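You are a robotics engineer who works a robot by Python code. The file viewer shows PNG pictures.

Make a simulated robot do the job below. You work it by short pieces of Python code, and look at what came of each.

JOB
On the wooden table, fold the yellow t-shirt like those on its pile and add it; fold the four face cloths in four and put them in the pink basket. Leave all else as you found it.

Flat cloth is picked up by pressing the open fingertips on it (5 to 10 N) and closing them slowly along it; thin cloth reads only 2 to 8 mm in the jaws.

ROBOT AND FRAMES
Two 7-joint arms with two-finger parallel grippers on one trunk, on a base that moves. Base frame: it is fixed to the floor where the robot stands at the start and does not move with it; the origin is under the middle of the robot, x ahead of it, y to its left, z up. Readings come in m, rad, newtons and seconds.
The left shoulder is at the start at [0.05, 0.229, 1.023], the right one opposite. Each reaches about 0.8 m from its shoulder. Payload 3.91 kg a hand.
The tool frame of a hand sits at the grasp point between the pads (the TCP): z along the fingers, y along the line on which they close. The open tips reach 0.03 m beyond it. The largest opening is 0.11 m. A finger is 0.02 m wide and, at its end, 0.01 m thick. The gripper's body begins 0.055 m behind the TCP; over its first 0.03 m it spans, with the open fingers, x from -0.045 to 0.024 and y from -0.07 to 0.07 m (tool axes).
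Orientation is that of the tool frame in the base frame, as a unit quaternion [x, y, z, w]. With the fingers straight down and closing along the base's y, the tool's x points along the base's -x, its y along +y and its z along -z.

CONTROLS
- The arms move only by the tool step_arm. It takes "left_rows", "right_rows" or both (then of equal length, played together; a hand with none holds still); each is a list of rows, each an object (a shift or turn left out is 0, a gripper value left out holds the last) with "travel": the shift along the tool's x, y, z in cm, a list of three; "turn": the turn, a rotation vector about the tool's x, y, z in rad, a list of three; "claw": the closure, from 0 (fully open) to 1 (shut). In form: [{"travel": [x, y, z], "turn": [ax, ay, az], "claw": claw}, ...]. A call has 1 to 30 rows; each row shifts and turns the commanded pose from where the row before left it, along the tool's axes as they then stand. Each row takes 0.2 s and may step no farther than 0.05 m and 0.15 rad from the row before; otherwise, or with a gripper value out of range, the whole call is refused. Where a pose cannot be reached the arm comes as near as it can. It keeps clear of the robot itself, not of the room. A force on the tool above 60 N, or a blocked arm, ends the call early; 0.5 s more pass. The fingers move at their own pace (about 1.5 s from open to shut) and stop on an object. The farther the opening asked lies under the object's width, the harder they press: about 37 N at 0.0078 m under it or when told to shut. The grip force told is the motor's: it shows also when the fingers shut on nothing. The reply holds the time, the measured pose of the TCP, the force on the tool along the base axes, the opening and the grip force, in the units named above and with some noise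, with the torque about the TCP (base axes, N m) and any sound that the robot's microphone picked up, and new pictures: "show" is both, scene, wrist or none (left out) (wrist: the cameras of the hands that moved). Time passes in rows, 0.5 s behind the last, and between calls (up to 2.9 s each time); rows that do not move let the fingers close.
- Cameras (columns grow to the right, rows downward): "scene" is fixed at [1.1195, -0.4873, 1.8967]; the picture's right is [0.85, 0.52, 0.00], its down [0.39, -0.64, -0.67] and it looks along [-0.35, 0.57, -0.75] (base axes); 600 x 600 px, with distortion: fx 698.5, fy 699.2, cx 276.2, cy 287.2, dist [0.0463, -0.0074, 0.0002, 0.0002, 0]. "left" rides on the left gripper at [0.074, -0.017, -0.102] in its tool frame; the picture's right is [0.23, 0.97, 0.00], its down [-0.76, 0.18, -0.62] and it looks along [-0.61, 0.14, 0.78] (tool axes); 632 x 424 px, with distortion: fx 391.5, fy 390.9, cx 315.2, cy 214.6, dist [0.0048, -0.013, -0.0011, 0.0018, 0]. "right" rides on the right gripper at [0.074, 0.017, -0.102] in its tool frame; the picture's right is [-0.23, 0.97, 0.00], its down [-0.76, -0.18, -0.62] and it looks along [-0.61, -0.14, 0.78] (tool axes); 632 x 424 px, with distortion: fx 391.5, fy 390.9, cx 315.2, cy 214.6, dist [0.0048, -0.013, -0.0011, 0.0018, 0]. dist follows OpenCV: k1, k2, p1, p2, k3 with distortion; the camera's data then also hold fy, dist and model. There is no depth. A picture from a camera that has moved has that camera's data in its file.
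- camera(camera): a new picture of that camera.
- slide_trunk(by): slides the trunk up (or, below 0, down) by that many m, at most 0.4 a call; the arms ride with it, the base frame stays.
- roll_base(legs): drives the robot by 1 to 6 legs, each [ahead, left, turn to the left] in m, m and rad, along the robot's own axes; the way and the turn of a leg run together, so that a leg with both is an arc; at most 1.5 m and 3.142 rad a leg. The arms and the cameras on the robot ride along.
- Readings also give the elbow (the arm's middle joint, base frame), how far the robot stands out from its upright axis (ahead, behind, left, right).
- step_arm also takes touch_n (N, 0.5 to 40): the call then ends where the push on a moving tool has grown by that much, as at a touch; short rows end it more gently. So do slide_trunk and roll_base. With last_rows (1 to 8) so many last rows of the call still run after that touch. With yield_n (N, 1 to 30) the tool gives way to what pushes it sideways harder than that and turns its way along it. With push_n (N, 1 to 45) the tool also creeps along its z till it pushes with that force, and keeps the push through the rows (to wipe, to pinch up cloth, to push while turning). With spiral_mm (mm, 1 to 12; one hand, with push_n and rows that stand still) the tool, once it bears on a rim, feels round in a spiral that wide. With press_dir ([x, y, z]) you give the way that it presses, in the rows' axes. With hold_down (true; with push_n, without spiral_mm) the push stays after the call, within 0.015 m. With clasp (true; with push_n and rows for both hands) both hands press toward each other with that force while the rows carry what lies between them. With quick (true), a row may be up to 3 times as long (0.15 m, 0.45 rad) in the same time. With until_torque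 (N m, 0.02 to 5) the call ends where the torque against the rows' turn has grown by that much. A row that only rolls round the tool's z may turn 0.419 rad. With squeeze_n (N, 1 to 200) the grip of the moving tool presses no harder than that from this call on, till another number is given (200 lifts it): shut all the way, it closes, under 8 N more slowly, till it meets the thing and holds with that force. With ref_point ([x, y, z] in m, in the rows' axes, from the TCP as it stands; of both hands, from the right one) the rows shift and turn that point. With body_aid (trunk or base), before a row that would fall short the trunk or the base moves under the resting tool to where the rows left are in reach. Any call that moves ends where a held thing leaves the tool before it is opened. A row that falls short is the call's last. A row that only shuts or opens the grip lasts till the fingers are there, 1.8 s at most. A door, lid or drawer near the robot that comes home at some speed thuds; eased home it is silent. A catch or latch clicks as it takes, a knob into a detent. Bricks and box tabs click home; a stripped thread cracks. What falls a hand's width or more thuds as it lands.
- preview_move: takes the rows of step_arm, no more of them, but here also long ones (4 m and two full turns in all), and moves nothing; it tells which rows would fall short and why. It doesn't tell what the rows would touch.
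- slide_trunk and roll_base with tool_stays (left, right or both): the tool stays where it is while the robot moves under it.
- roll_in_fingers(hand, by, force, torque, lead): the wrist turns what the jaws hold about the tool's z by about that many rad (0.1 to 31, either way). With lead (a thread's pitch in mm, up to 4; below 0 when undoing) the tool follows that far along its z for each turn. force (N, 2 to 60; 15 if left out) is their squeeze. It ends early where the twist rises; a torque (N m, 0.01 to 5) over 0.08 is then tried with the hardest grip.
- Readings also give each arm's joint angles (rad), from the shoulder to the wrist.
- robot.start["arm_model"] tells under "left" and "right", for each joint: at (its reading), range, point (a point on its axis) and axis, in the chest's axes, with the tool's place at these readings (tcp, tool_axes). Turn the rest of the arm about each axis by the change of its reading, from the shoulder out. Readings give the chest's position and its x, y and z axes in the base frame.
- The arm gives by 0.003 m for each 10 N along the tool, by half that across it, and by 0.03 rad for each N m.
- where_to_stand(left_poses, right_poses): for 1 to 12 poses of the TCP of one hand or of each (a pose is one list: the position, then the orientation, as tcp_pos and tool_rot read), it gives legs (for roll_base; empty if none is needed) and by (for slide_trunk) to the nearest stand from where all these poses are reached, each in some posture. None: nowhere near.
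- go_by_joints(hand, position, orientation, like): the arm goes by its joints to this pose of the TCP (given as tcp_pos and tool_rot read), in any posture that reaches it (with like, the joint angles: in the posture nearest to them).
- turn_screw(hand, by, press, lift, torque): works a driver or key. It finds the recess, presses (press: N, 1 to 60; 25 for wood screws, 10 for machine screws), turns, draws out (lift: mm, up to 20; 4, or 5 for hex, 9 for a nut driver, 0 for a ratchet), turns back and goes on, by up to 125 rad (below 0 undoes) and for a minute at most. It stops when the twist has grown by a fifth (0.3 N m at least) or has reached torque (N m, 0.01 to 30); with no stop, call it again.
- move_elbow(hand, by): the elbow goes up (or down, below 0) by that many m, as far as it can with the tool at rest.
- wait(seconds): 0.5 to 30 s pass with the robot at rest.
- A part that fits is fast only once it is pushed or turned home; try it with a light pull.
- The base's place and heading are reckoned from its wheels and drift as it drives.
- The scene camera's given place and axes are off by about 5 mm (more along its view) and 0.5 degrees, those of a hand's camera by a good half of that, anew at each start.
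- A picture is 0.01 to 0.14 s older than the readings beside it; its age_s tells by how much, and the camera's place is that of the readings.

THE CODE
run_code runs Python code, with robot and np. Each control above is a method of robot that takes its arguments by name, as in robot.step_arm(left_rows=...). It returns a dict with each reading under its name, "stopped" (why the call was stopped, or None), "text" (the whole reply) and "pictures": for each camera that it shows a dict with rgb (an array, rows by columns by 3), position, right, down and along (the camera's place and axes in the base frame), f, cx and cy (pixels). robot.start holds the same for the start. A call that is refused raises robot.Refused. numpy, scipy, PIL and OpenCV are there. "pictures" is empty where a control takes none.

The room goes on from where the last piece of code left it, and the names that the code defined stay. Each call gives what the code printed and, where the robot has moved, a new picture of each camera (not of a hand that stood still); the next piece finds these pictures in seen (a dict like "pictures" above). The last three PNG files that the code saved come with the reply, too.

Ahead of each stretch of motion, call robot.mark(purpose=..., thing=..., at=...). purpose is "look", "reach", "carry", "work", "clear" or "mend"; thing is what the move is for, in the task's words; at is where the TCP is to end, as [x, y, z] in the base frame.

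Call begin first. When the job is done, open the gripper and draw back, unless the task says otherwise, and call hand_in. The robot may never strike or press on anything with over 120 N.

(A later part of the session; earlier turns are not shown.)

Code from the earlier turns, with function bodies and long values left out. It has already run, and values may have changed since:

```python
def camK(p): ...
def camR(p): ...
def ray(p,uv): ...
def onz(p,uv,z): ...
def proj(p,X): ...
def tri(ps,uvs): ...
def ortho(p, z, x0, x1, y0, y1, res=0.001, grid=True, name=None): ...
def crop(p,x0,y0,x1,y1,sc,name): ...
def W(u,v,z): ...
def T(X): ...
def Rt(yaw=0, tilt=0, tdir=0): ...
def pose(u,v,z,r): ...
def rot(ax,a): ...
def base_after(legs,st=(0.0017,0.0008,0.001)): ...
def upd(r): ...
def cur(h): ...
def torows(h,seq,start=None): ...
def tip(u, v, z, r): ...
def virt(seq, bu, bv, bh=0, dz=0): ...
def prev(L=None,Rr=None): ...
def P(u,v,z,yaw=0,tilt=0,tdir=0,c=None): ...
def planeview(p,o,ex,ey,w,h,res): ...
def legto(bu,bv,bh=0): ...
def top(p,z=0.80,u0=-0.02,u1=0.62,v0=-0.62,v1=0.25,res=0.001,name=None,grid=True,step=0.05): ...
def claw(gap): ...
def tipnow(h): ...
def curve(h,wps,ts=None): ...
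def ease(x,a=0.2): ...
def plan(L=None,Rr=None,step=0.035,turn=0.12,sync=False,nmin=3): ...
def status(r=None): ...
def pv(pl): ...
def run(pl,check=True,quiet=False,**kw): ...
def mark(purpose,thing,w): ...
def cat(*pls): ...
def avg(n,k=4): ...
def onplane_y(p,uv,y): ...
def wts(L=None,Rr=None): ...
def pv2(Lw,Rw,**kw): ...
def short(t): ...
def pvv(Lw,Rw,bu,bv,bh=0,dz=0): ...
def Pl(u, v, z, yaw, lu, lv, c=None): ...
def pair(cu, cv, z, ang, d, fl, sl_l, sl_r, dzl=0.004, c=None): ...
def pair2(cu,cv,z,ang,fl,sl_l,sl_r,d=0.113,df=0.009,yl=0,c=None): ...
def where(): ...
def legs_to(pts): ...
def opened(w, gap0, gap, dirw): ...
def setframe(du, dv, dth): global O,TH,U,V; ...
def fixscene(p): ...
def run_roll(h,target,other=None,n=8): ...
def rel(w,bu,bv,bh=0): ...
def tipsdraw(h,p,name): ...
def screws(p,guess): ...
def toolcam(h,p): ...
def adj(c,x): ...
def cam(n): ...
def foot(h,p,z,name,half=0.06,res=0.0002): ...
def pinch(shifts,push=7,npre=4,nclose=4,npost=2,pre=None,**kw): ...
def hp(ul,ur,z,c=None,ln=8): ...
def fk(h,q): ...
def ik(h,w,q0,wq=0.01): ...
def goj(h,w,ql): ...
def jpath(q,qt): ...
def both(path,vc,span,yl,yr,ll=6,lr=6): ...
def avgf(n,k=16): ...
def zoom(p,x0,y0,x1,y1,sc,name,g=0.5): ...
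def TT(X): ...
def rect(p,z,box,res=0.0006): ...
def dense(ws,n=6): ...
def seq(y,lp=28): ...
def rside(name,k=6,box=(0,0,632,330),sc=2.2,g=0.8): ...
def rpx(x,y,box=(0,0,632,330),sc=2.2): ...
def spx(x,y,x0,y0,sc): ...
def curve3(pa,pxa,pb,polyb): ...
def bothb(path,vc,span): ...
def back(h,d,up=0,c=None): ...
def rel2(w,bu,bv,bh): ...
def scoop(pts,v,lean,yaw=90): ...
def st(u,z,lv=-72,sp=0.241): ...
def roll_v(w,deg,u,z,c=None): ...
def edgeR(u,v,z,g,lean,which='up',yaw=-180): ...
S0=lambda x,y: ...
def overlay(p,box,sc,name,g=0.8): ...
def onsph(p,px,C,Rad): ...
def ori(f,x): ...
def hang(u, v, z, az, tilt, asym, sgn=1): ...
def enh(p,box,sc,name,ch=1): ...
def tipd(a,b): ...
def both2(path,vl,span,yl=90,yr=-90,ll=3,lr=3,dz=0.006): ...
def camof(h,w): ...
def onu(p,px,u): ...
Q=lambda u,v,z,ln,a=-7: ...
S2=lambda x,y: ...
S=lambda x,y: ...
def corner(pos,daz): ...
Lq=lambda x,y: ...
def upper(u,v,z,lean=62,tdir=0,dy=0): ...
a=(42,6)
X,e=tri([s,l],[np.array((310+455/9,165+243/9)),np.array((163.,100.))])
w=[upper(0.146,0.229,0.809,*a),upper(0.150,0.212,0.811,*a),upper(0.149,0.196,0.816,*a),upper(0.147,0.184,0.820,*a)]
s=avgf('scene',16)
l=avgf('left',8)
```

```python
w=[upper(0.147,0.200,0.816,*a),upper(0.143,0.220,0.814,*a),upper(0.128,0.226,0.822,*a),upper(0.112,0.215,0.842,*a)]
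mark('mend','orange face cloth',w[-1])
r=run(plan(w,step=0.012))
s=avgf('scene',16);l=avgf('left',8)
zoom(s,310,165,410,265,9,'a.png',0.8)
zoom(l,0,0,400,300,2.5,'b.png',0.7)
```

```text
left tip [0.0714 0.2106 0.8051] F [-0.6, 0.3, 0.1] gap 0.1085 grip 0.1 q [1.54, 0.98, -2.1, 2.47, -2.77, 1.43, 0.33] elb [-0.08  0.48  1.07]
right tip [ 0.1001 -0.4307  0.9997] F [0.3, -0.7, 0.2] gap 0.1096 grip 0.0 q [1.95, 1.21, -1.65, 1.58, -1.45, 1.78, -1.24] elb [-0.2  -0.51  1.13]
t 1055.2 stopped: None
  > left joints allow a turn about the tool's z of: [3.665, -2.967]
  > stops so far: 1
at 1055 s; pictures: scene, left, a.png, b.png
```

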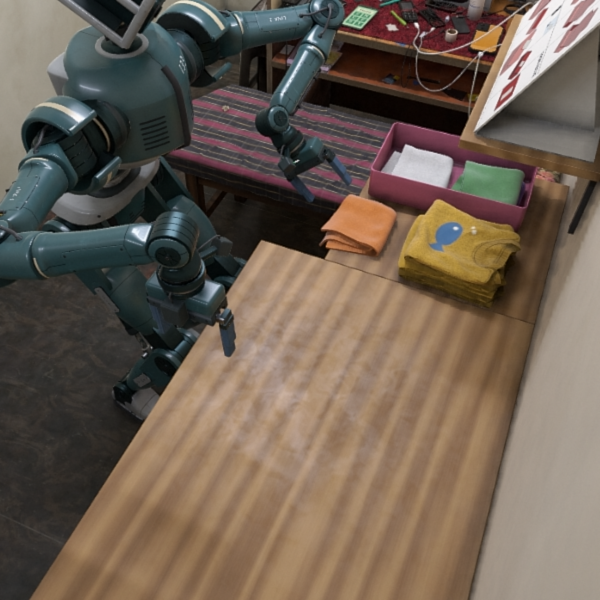

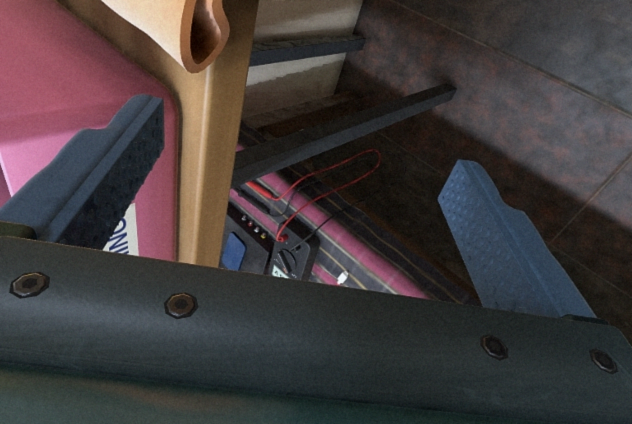

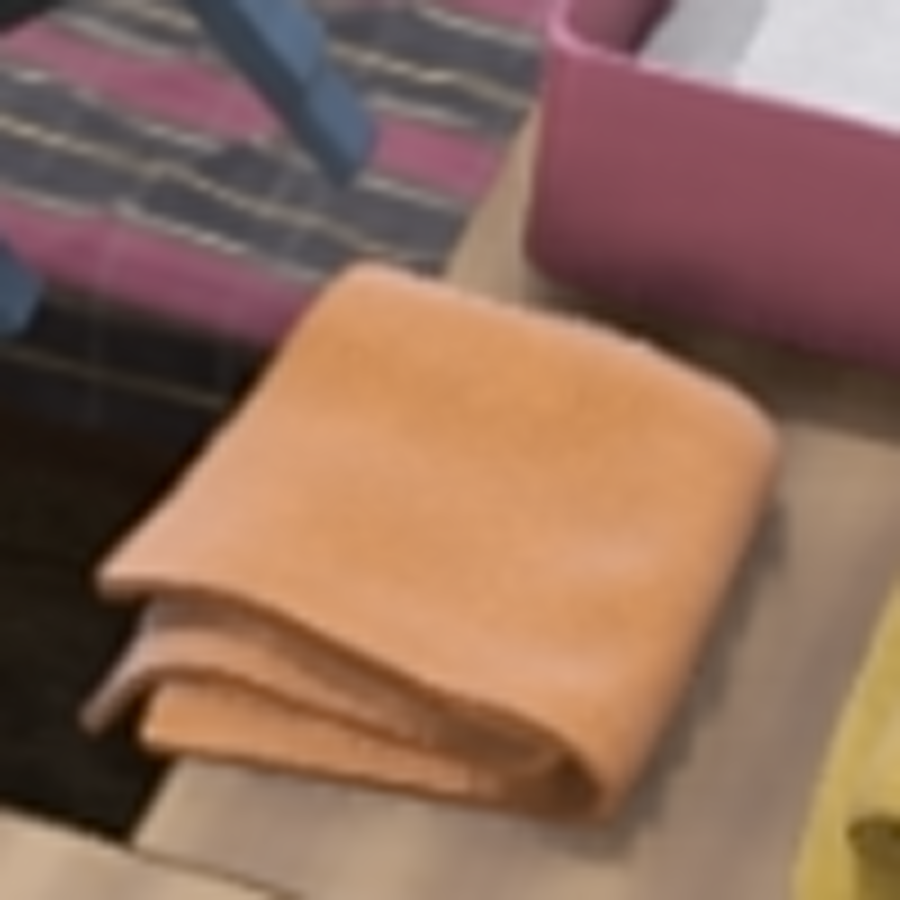

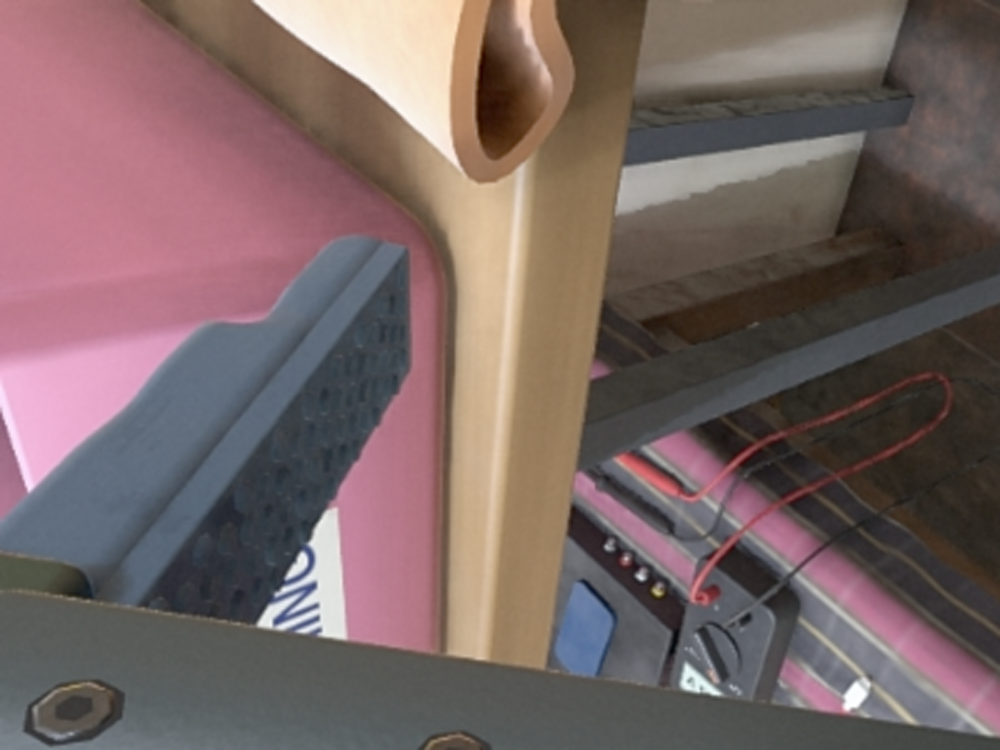

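```python
def lower(u,v,z,g,lean=62,tdir=0):
    w=P(u,v,z,90+tdir,lean,tdir,claw(g) if g>0 else 1.0)
    y=w[1].apply([0,1,0]);y=y*np.sign(y[2])
    return (w[0]+(max(g,0.006)+0.002)/2*y,w[1],w[2])
for lean,td in ((66,0),(66,6),(62,0),(62,6),(70,6),(70,12)):
    w=[lower(0.06,0.16,0.785,0.09,(lean+42)/2,5),lower(0.085,0.122,0.785,0.07,lean,td),lower(0.128,0.125,0.785,0.07,lean,td),lower(0.128,0.125,0.825,0.05,lean,td),lower(0.145,0.125,0.825,0.02,lean,td),lower(0.15,0.11,0.87,0.0,lean,td),lower(0.14,0.09,0.82,0.0,lean,td)]
    print(lean,td,pv(plan(w,step=0.03))[:140])
```

```text
66 0 left hand would fall short: row 6 (row 6: joint 3, 5 at its end (1 is at the shoulder); short by 0.013 m and 0.035 rad; another posture of t
66 6 every row is in reach
62 0 every row is in reach
62 6 every row is in reach
70 6 every row is in reach
70 12 every row is in reach
at 1055 s; pictures: scene
```

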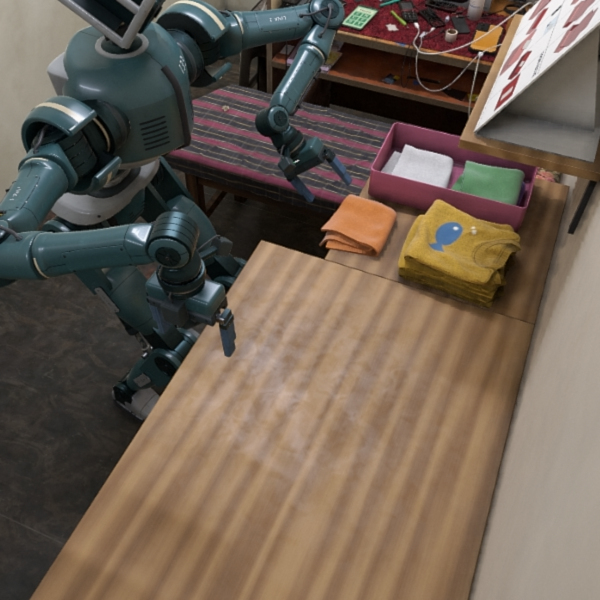

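```python
A=(68,6)
w=[lower(0.06,0.16,0.785,0.09,55,5),lower(0.088,0.124,0.786,0.07,*A)]
mark('reach','orange face cloth',w[-1])
r=run(plan(w,step=0.028))
l_old=l
s=avgf('scene',16);l=avgf('left',12)
zoom(s,300,165,400,265,9,'a.png',0.8)
zoom(l,200,0,520,300,3,'b.png',0.8)
```

```text
left tip [0.1012 0.1255 0.8188] F [-0.5, 0.6, 0.5] gap 0.071 grip 0.0 q [1.7, 0.2, -2.49, 2.29, -2.86, 1.83, 1.02] elb [0.03 0.28 1.11]
right tip [ 0.1    -0.4307  0.9996] F [0.1, -0.8, 0.2] gap 0.1096 grip 0.1 q [1.96, 1.21, -1.65, 1.57, -1.45, 1.78, -1.25] elb [-0.2  -0.51  1.13]
t 1056.7 stopped: None
  > left joints allow a turn about the tool's z of: [4.014, -1.92]
  > stops so far: 1
at 1057 s; pictures: scene, left, a.png, b.png
```

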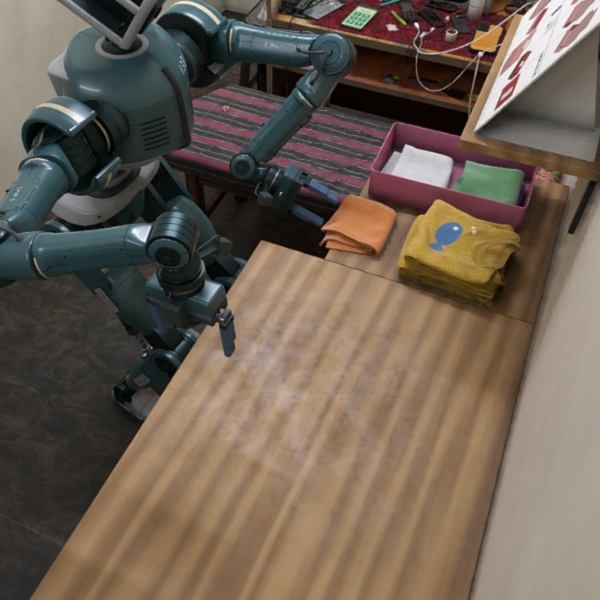

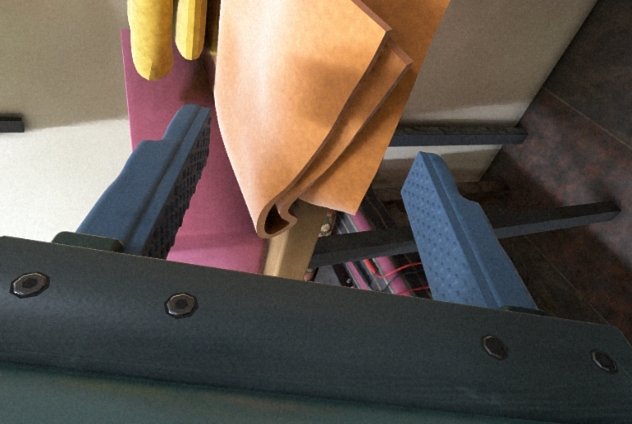

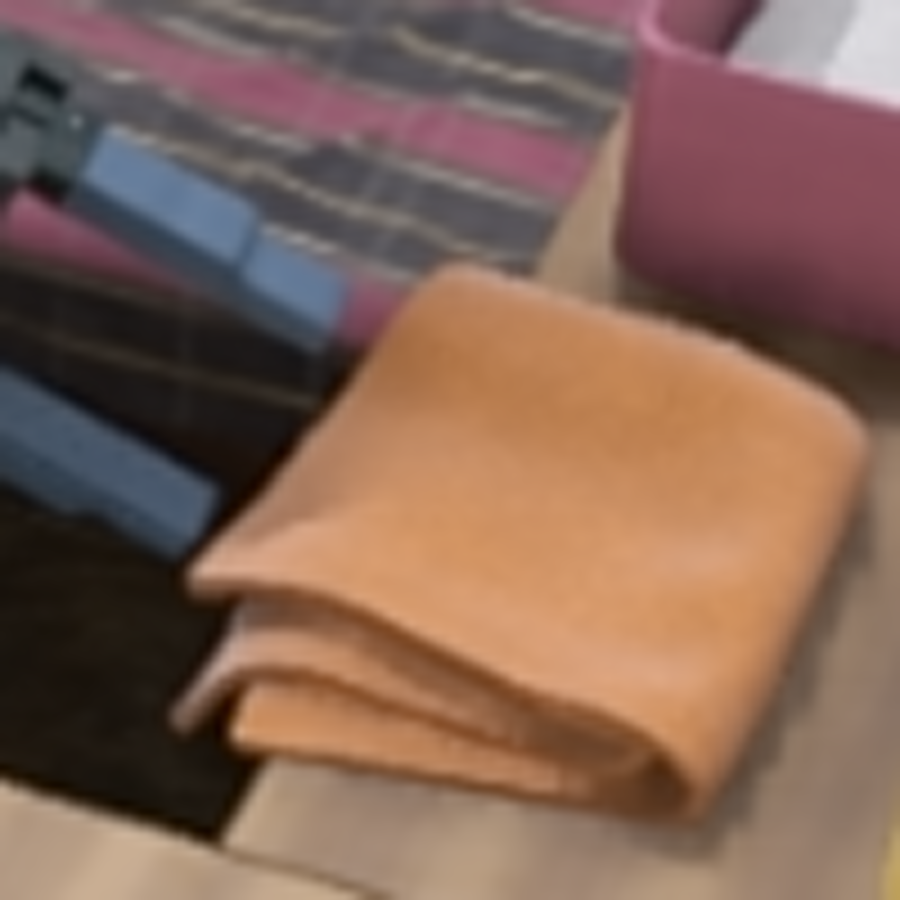

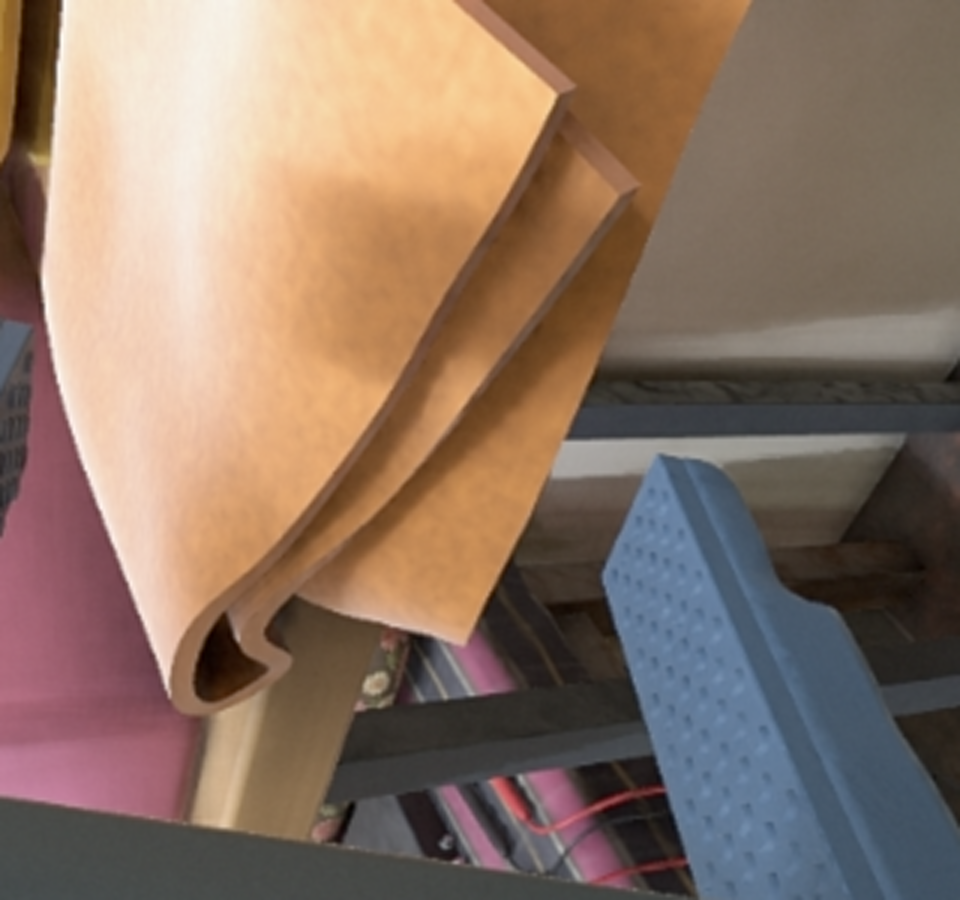

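```python
def campose(w,ref):
    p1,r1=cur('left');q=dict(ref);R_=w[1]*r1.inv()
    q['position']=w[0]+R_.apply(np.array(ref['position'])-p1)
    for k in('right','down','along'):q[k]=R_.apply(np.array(ref[k]))
    return q
q0=campose(P(0.0715,0.1122,0.8302,90,56),l)
f=lambda *x:np.array(x,float)
print('cam',T(np.array(l['position'])).round(3),T(q0['position']).round(3))
for nm,a_,b_ in (('L1',f(337,42),f(391,30)),('L2',f(354.5,65),f(412.5,63)),('L3far',f(324,198),f(355.5,214.5))):
    X,e=tri([q0,l],[a_,b_]);print(nm,T(X).round(3),e)
for nm,a_,b_ in (('fnear',f(320.3,226.3),f(420.3,152)),('ffar',f(324.4,219.4),f(401,191.7)),('L1',f(321,229.3),f(391,30))):
    X,e=tri([s,l],[a_,b_]);print(nm,T(X).round(4),e)
p,r_=cur('left');y=r_.apply([0,1,0]);y*=np.sign(y[2]);x=r_.apply([1,0,0]);z=r_.apply([0,0,1])
for sx in (1,-1):
    X=p+0.03*z-0.0355*y+sx*0.01*x;print(T(X).round(4),proj(l,X)[0].round(1),proj(s,X)[0].round(1))
# rays through the L2 and L3 end edges, cut with planes v = const
def onv(p,px,v):
    o=T(np.array(p['position']));X=T(onz(p,px,0.7)[0]);d=X-o;return o+d*(v-o[1])/d[1]
for nm,pxs in (('L2',[(412.5,63),(380,110),(365,128),(350,146),(335,162),(320,177)]),('L3',[(450,0),(430,45),(410,97),(390,143),(375,177),(355.5,214.5)])):
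    for px in pxs: print(nm,px,[onv(l,px,v)[[0,2]].round(3).tolist() for v in (0.09,0.11,0.125,0.14,0.16)])
```

```text
cam [-0.007  0.04   0.885] [-0.029  0.039  0.919]
L1 [0.124 0.087 0.789] [array([-0.5, -3. ]), array([-0. ,  3.9])]
L2 [0.136 0.103 0.763] [array([-0.6, -1.4]), array([0.4, 1.8])]
L3far [0.121 0.187 0.768] [array([0.6, 0.4]), array([-0.6, -0.6])]
fnear [0.0947 0.1204 0.7744] [array([ 0.1, -0.2]), array([ 1. , -0.5])]
ffar [0.095  0.1445 0.7737] [array([-0.1,  0.5]), array([-2.5,  1.4])]
L1 [0.1092 0.081  0.8022] [array([-0.3,  0.6]), array([-4. ,  2.4])]
[0.089  0.1142 0.7859] [412.4 148.2] [317.4 223.5]
[0.0868 0.1341 0.7859] [394. 190.] [319.7 217.9]
L2 (412.5, 63) [[0.108, 0.787], [0.154, 0.748], [0.188, 0.719], [0.223, 0.69], [0.268, 0.651]]
L2 (380, 110) [[0.075, 0.819], [0.108, 0.793], [0.132, 0.773], [0.157, 0.753], [0.19, 0.727]]
L2 (365, 128) [[0.066, 0.828], [0.095, 0.806], [0.117, 0.789], [0.139, 0.772], [0.168, 0.749]]
L2 (350, 146) [[0.059, 0.836], [0.085, 0.817], [0.104, 0.802], [0.124, 0.788], [0.15, 0.768]]
L2 (335, 162) [[0.053, 0.843], [0.077, 0.826], [0.095, 0.813], [0.112, 0.801], [0.136, 0.784]]
L2 (320, 177) [[0.048, 0.848], [0.07, 0.834], [0.086, 0.823], [0.103, 0.812], [0.125, 0.797]]
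L3 (450, 0) [[0.201, 0.701], [0.284, 0.628], [0.346, 0.574], [0.409, 0.519], [0.491, 0.446]]
L3 (430, 45) [[0.128, 0.766], [0.181, 0.719], [0.221, 0.683], [0.261, 0.648], [0.315, 0.6]]
L3 (410, 97) [[0.084, 0.803], [0.12, 0.771], [0.147, 0.746], [0.174, 0.722], [0.209, 0.689]]
L3 (390, 143) [[0.06, 0.824], [0.087, 0.8], [0.106, 0.781], [0.126, 0.763], [0.153, 0.739]]
L3 (375, 177) [[0.048, 0.835], [0.069, 0.815], [0.085, 0.8], [0.101, 0.785], [0.123, 0.765]]
L3 (355.5, 214.5) [[0.037, 0.845], [0.054, 0.829], [0.067, 0.817], [0.08, 0.805], [0.098, 0.789]]
at 1057 s; pictures: none, as the robot has not moved
```

```python
w=[lower(0.099,0.124,0.795,0.068,*A),lower(0.113,0.125,0.787,0.066,*A),lower(0.124,0.126,0.783,0.064,*A)]
mark('reach','orange face cloth',w[-1])
r=run(plan(w,step=0.008),touch_n=6)
s=avgf('scene',16);l=avgf('left',12)
zoom(s,300,165,400,265,9,'a.png',0.8)
zoom(l,200,0,520,300,3,'b.png',0.8)
```

```text
left tip [0.1368 0.1268 0.8139] F [-0.8, 0.3, 0.6] gap 0.0638 grip 0.1 q [1.74, 0.21, -2.52, 2.19, -2.86, 1.7, 1.02] elb [0.03 0.28 1.12]
right tip [ 0.1001 -0.4306  0.9999] F [0.4, -0.8, 0.2] gap 0.1096 grip 0.1 q [1.95, 1.21, -1.65, 1.58, -1.45, 1.77, -1.24] elb [-0.2  -0.51  1.13]
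t 1059.0 stopped: None
  > left joints allow a turn about the tool's z of: [4.014, -1.92]
  > stops so far: 1
at 1059 s; pictures: scene, left, a.png, b.png
```

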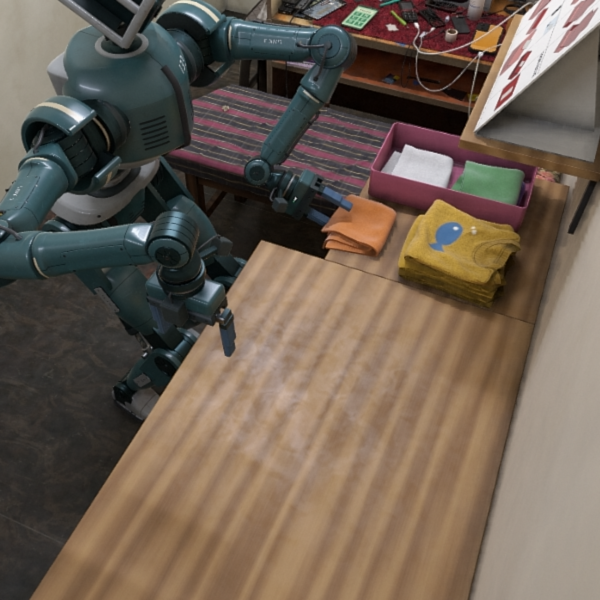

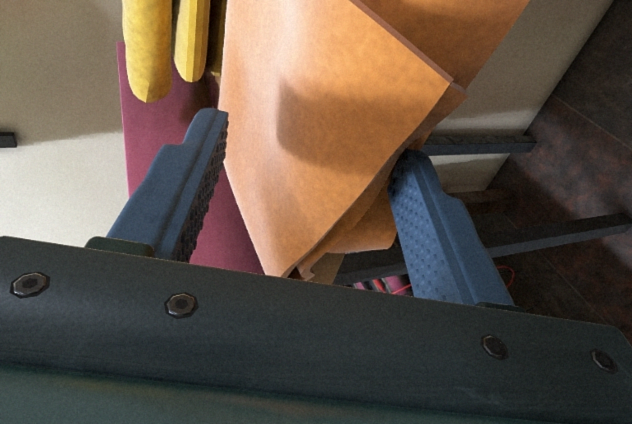

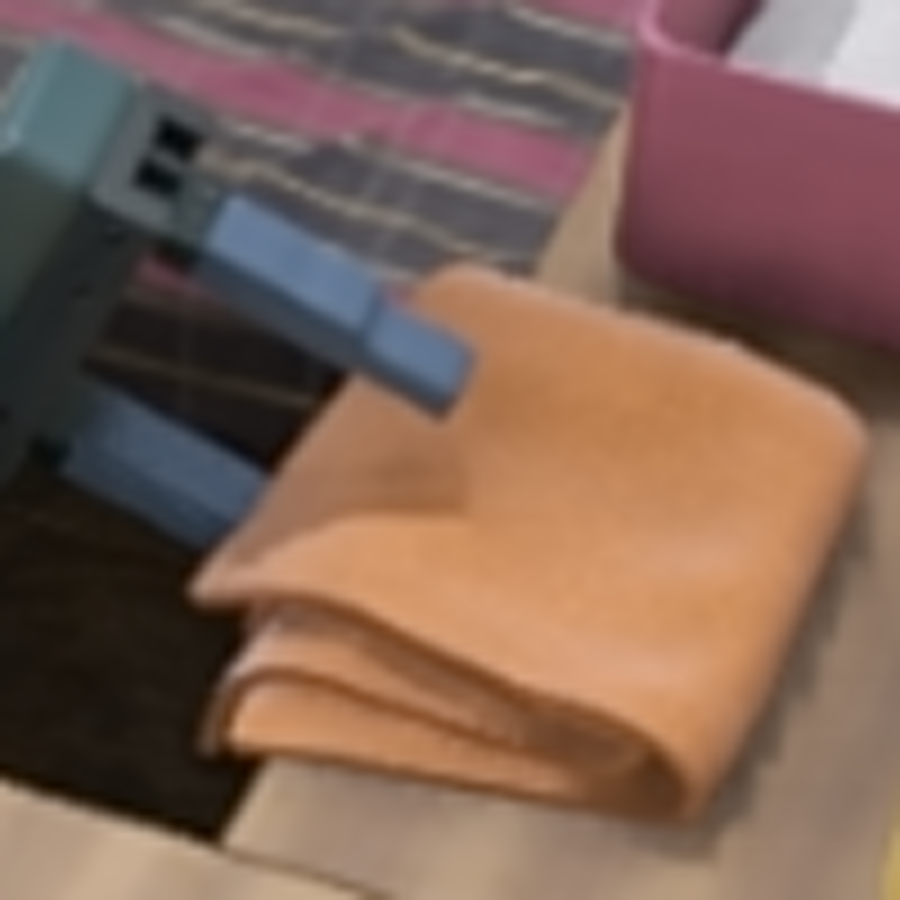

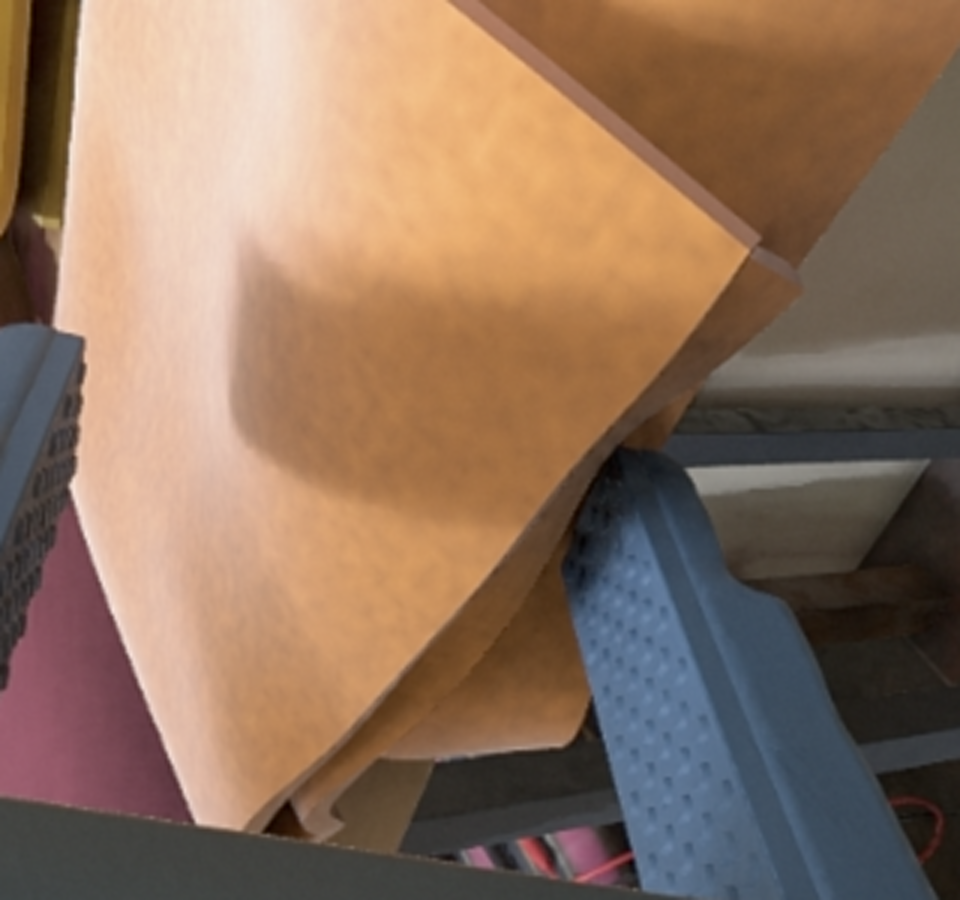

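```python
w=[lower(0.127,0.126,0.787,0.062,*A),lower(0.127,0.126,0.797,0.056,*A),lower(0.127,0.126,0.806,0.05,*A)]
mark('reach','orange face cloth',w[-1])
r=run(plan(w,step=0.006),touch_n=6)
s=avgf('scene',16);l=avgf('left',12)
zoom(s,300,165,400,265,9,'a.png',0.8)
zoom(l,220,0,540,300,3,'b.png',0.7)
```

```text
left tip [0.1362 0.1268 0.8298] F [-0.6, 0.8, 0.4] gap 0.0506 grip 0.2 q [1.78, 0.22, -2.51, 2.22, -2.84, 1.7, 1.0] elb [0.03 0.28 1.14]
right tip [ 0.1001 -0.4307  0.9997] F [0.4, -0.6, 0.2] gap 0.1096 grip 0.0 q [1.95, 1.21, -1.65, 1.58, -1.45, 1.77, -1.24] elb [-0.2  -0.51  1.13]
t 1060.2 stopped: None
  > left joints allow a turn about the tool's z of: [4.014, -1.92]
  > stops so far: 1
at 1060 s; pictures: scene, left, a.png, b.png
```

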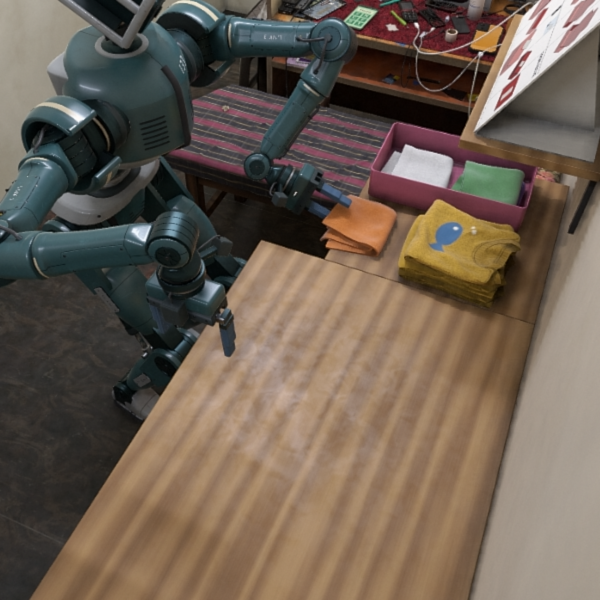

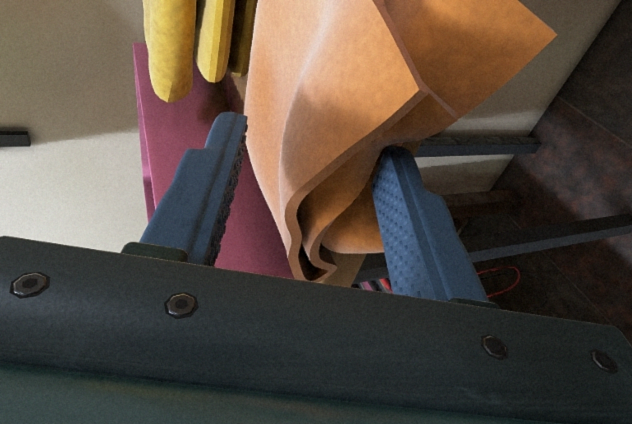

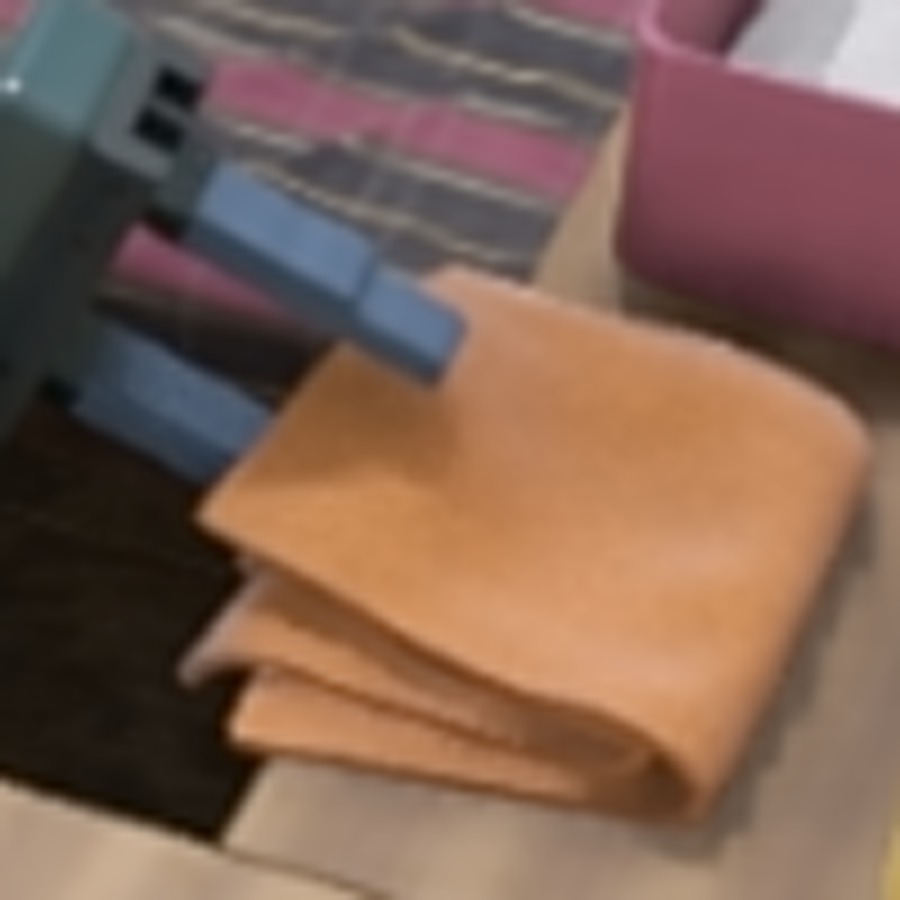

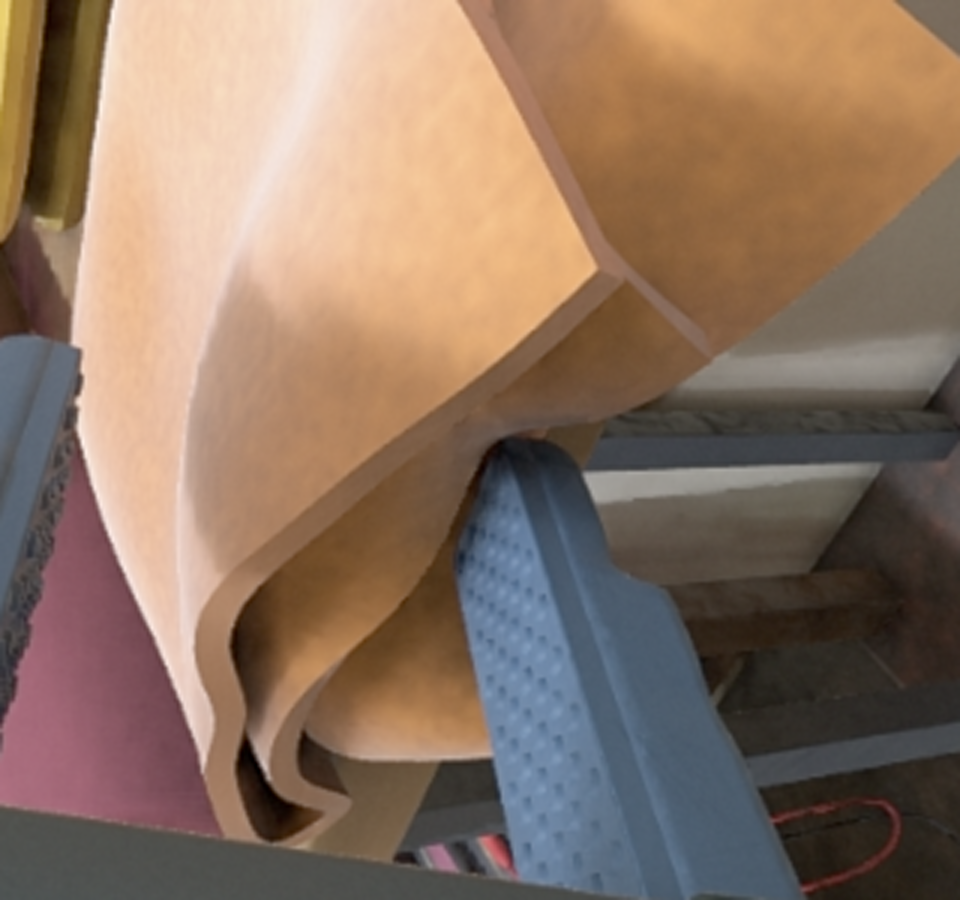

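```python
for B in ((55,12),(52,10),(48,8),(48,12),(45,5),(55,18)):
    w=[lower(0.10,0.126,0.803,0.056,*A),lower(0.082,0.15,0.795,0.065,60,8),lower(0.088,0.198,0.78,0.07,*B),lower(0.13,0.2,0.778,0.07,*B),lower(0.134,0.2,0.80,0.05,*B),lower(0.138,0.2,0.815,0.0,*B),lower(0.125,0.19,0.84,0.0,*B),lower(0.09,0.165,0.83,0.0,*B)]
    print(B,pv(plan(w,step=0.025))[:140])
```

```text
(55, 12) every row is in reach
(52, 10) every row is in reach
(48, 8) every row is in reach
(48, 12) every row is in reach
(45, 5) every row is in reach
(55, 18) every row is in reach
at 1060 s; pictures: scene
```

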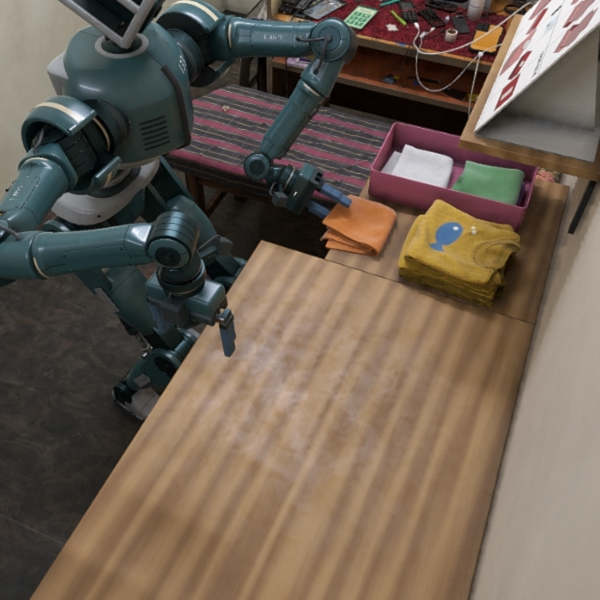

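```python
w=[lower(0.114,0.126,0.803,0.054,*A)]
mark('mend','orange face cloth',w[-1])
r=run(plan(w,step=0.006))
s=avgf('scene',16);l=avgf('left',12)
zoom(s,300,165,400,265,9,'a.png',0.8)
zoom(l,220,0,540,300,3,'b.png',0.7)
```

```text
left tip [0.125  0.1275 0.8288] F [-0.5, 0.7, 0.6] gap 0.0534 grip 0.1 q [1.77, 0.22, -2.51, 2.25, -2.84, 1.74, 1.02] elb [0.03 0.28 1.13]
right tip [ 0.1001 -0.4307  0.9998] F [0.3, -0.8, 0.3] gap 0.1096 grip 0.0 q [1.95, 1.21, -1.65, 1.58, -1.45, 1.77, -1.24] elb [-0.2  -0.51  1.13]
t 1061.1 stopped: None
  > left joints allow a turn about the tool's z of: [4.014, -1.92]
  > stops so far: 1
at 1061 s; pictures: scene, left, a.png, b.png
```

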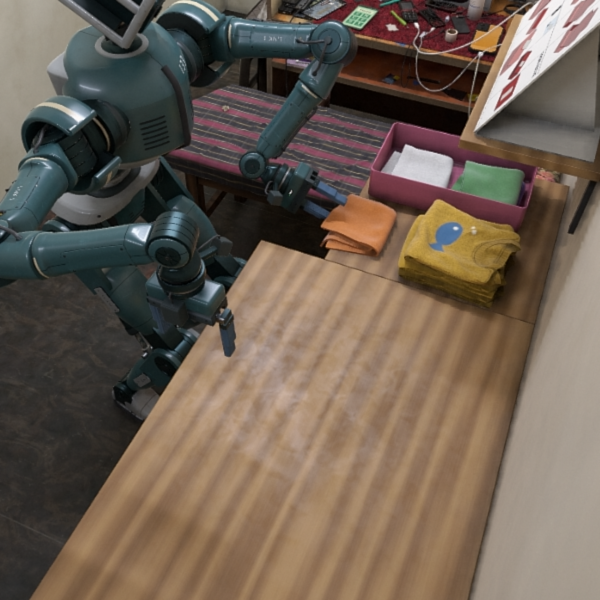

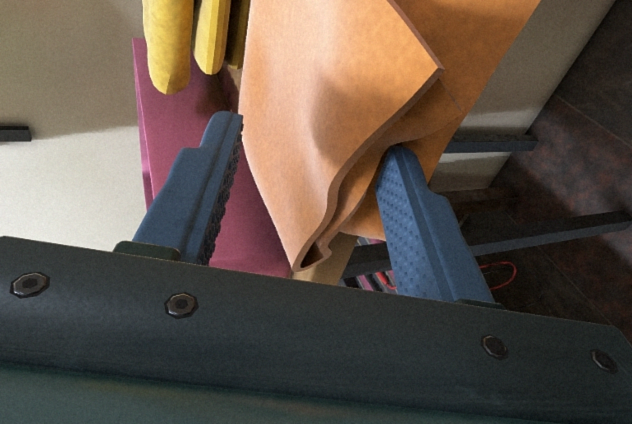

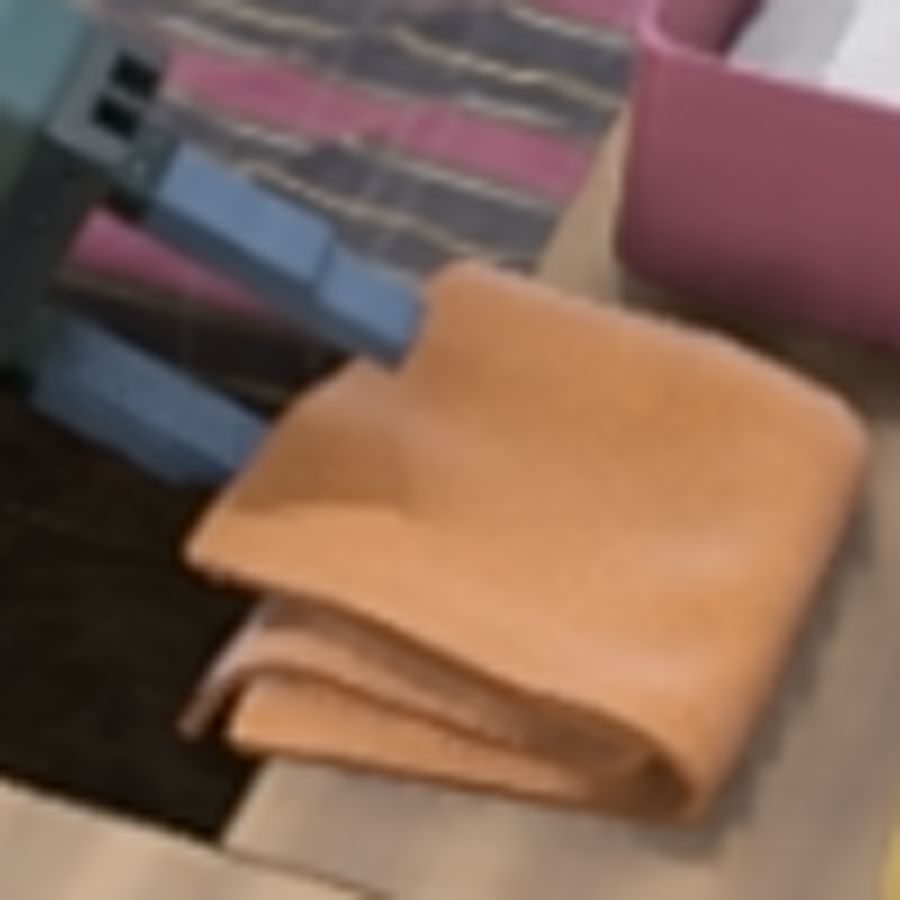

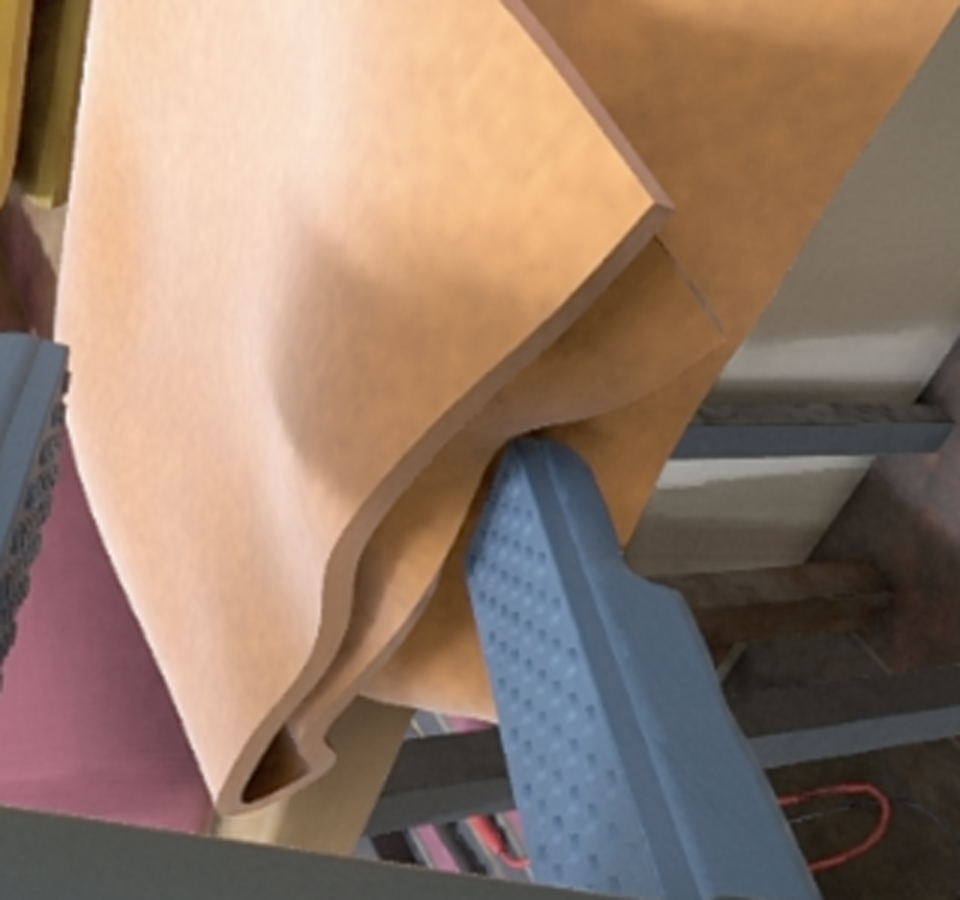

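```python
w=[lower(0.1135,0.126,0.818,0.052,*A),lower(0.1155,0.126,0.835,0.05,*A)]
mark('reach','orange face cloth',w[-1])
r=run(plan(w,step=0.007))
s=avgf('scene',16);l=avgf('left',12)
zoom(s,300,165,400,265,9,'a.png',0.8)
zoom(l,220,0,540,300,3,'b.png',0.7)
```

```text
left tip [0.1248 0.1272 0.8592] F [-0.5, 0.6, 0.2] gap 0.0506 grip 0.0 q [1.86, 0.24, -2.47, 2.32, -2.78, 1.72, 0.99] elb [0.02 0.29 1.16]
right tip [ 0.1001 -0.4306  0.9997] F [0.4, -0.8, 0.3] gap 0.1096 grip 0.0 q [1.95, 1.21, -1.65, 1.58, -1.45, 1.78, -1.24] elb [-0.2  -0.51  1.13]
t 1062.7 stopped: None
  > left joints allow a turn about the tool's z of: [4.014, -2.094]
  > stops so far: 1
at 1063 s; pictures: scene, left, a.png, b.png
```

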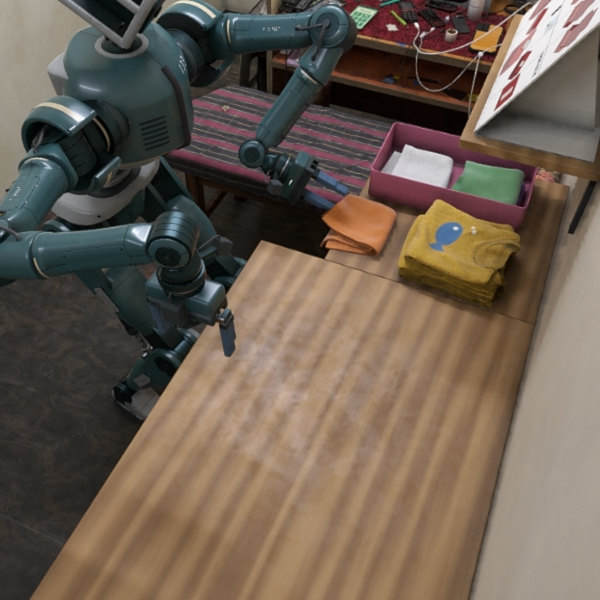

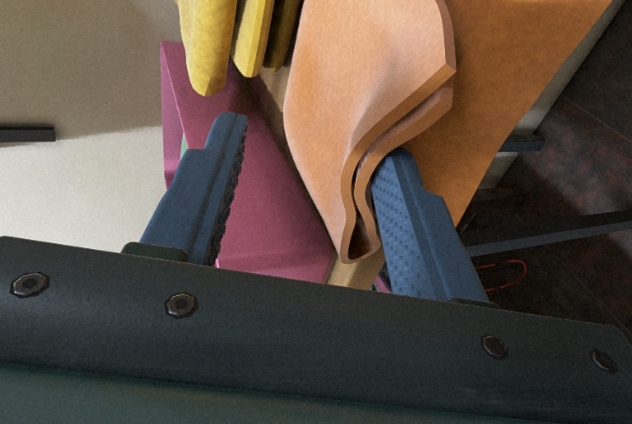

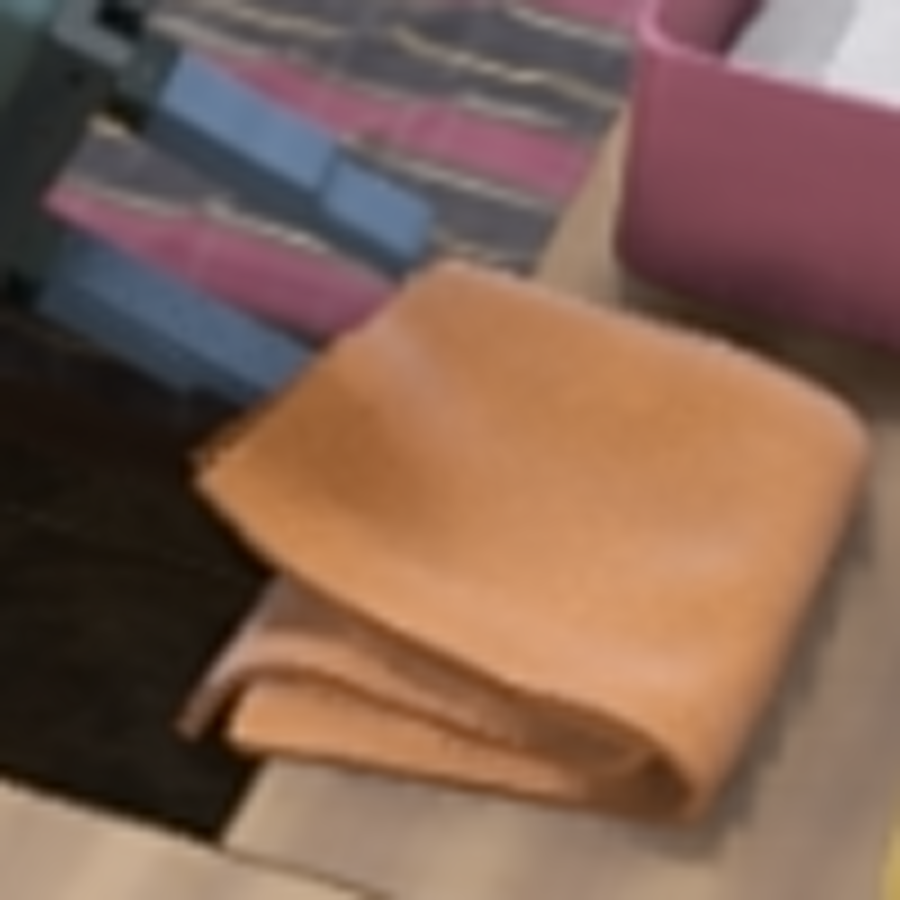

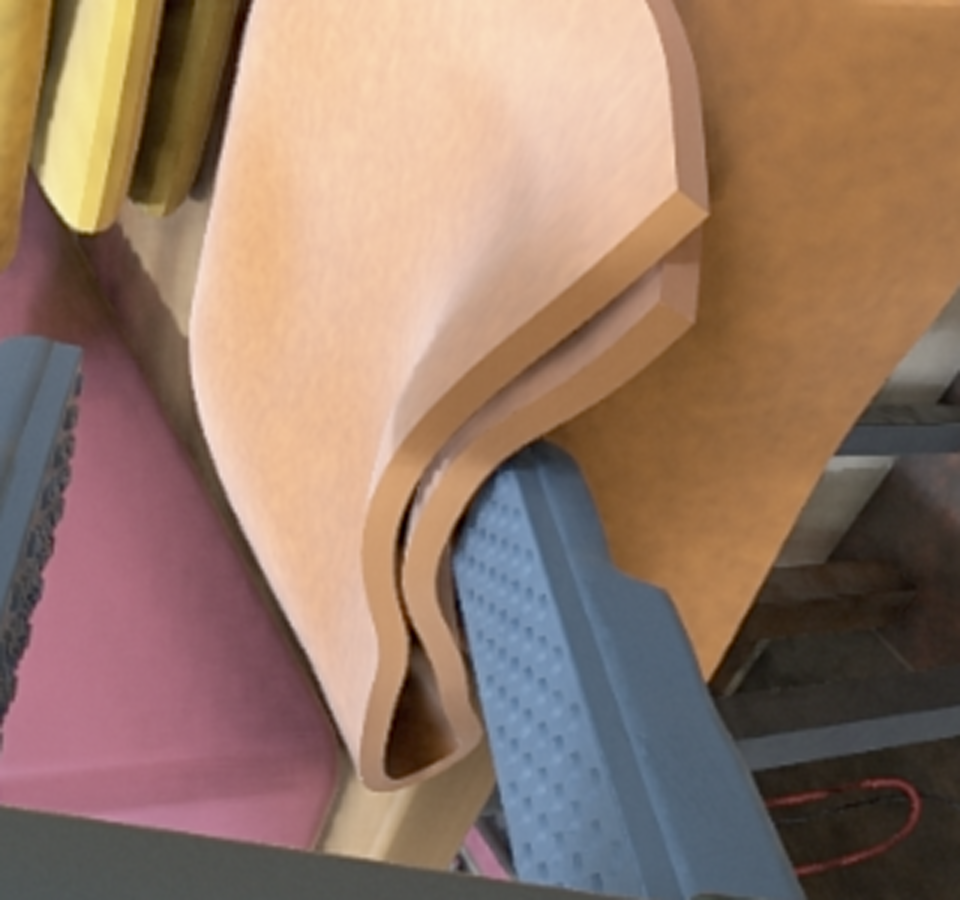

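```python
w=[lower(0.126,0.127,0.833,0.044,*A),lower(0.137,0.128,0.831,0.032,*A)]
mark('reach','orange face cloth',w[-1])
r=run(plan(w,step=0.008))
s=avgf('scene',16);l=avgf('left',12)
zoom(s,300,165,400,265,9,'a.png',0.8)
zoom(l,220,0,540,300,3,'b.png',0.7)
```

```text
left tip [0.1436 0.1281 0.8467] F [-0.7, 0.6, 0.8] gap 0.0325 grip 0.0 q [1.84, 0.25, -2.5, 2.24, -2.81, 1.66, 0.98] elb [0.02 0.29 1.15]
right tip [ 0.1001 -0.4307  0.9997] F [0.5, -0.8, 0.2] gap 0.1096 grip 0.1 q [1.95, 1.21, -1.65, 1.58, -1.45, 1.78, -1.24] elb [-0.2  -0.51  1.13]
t 1063.8 stopped: None
  > left joints allow a turn about the tool's z of: [4.014, -2.094]
  > stops so far: 1
at 1064 s; pictures: scene, left, a.png, b.png
```

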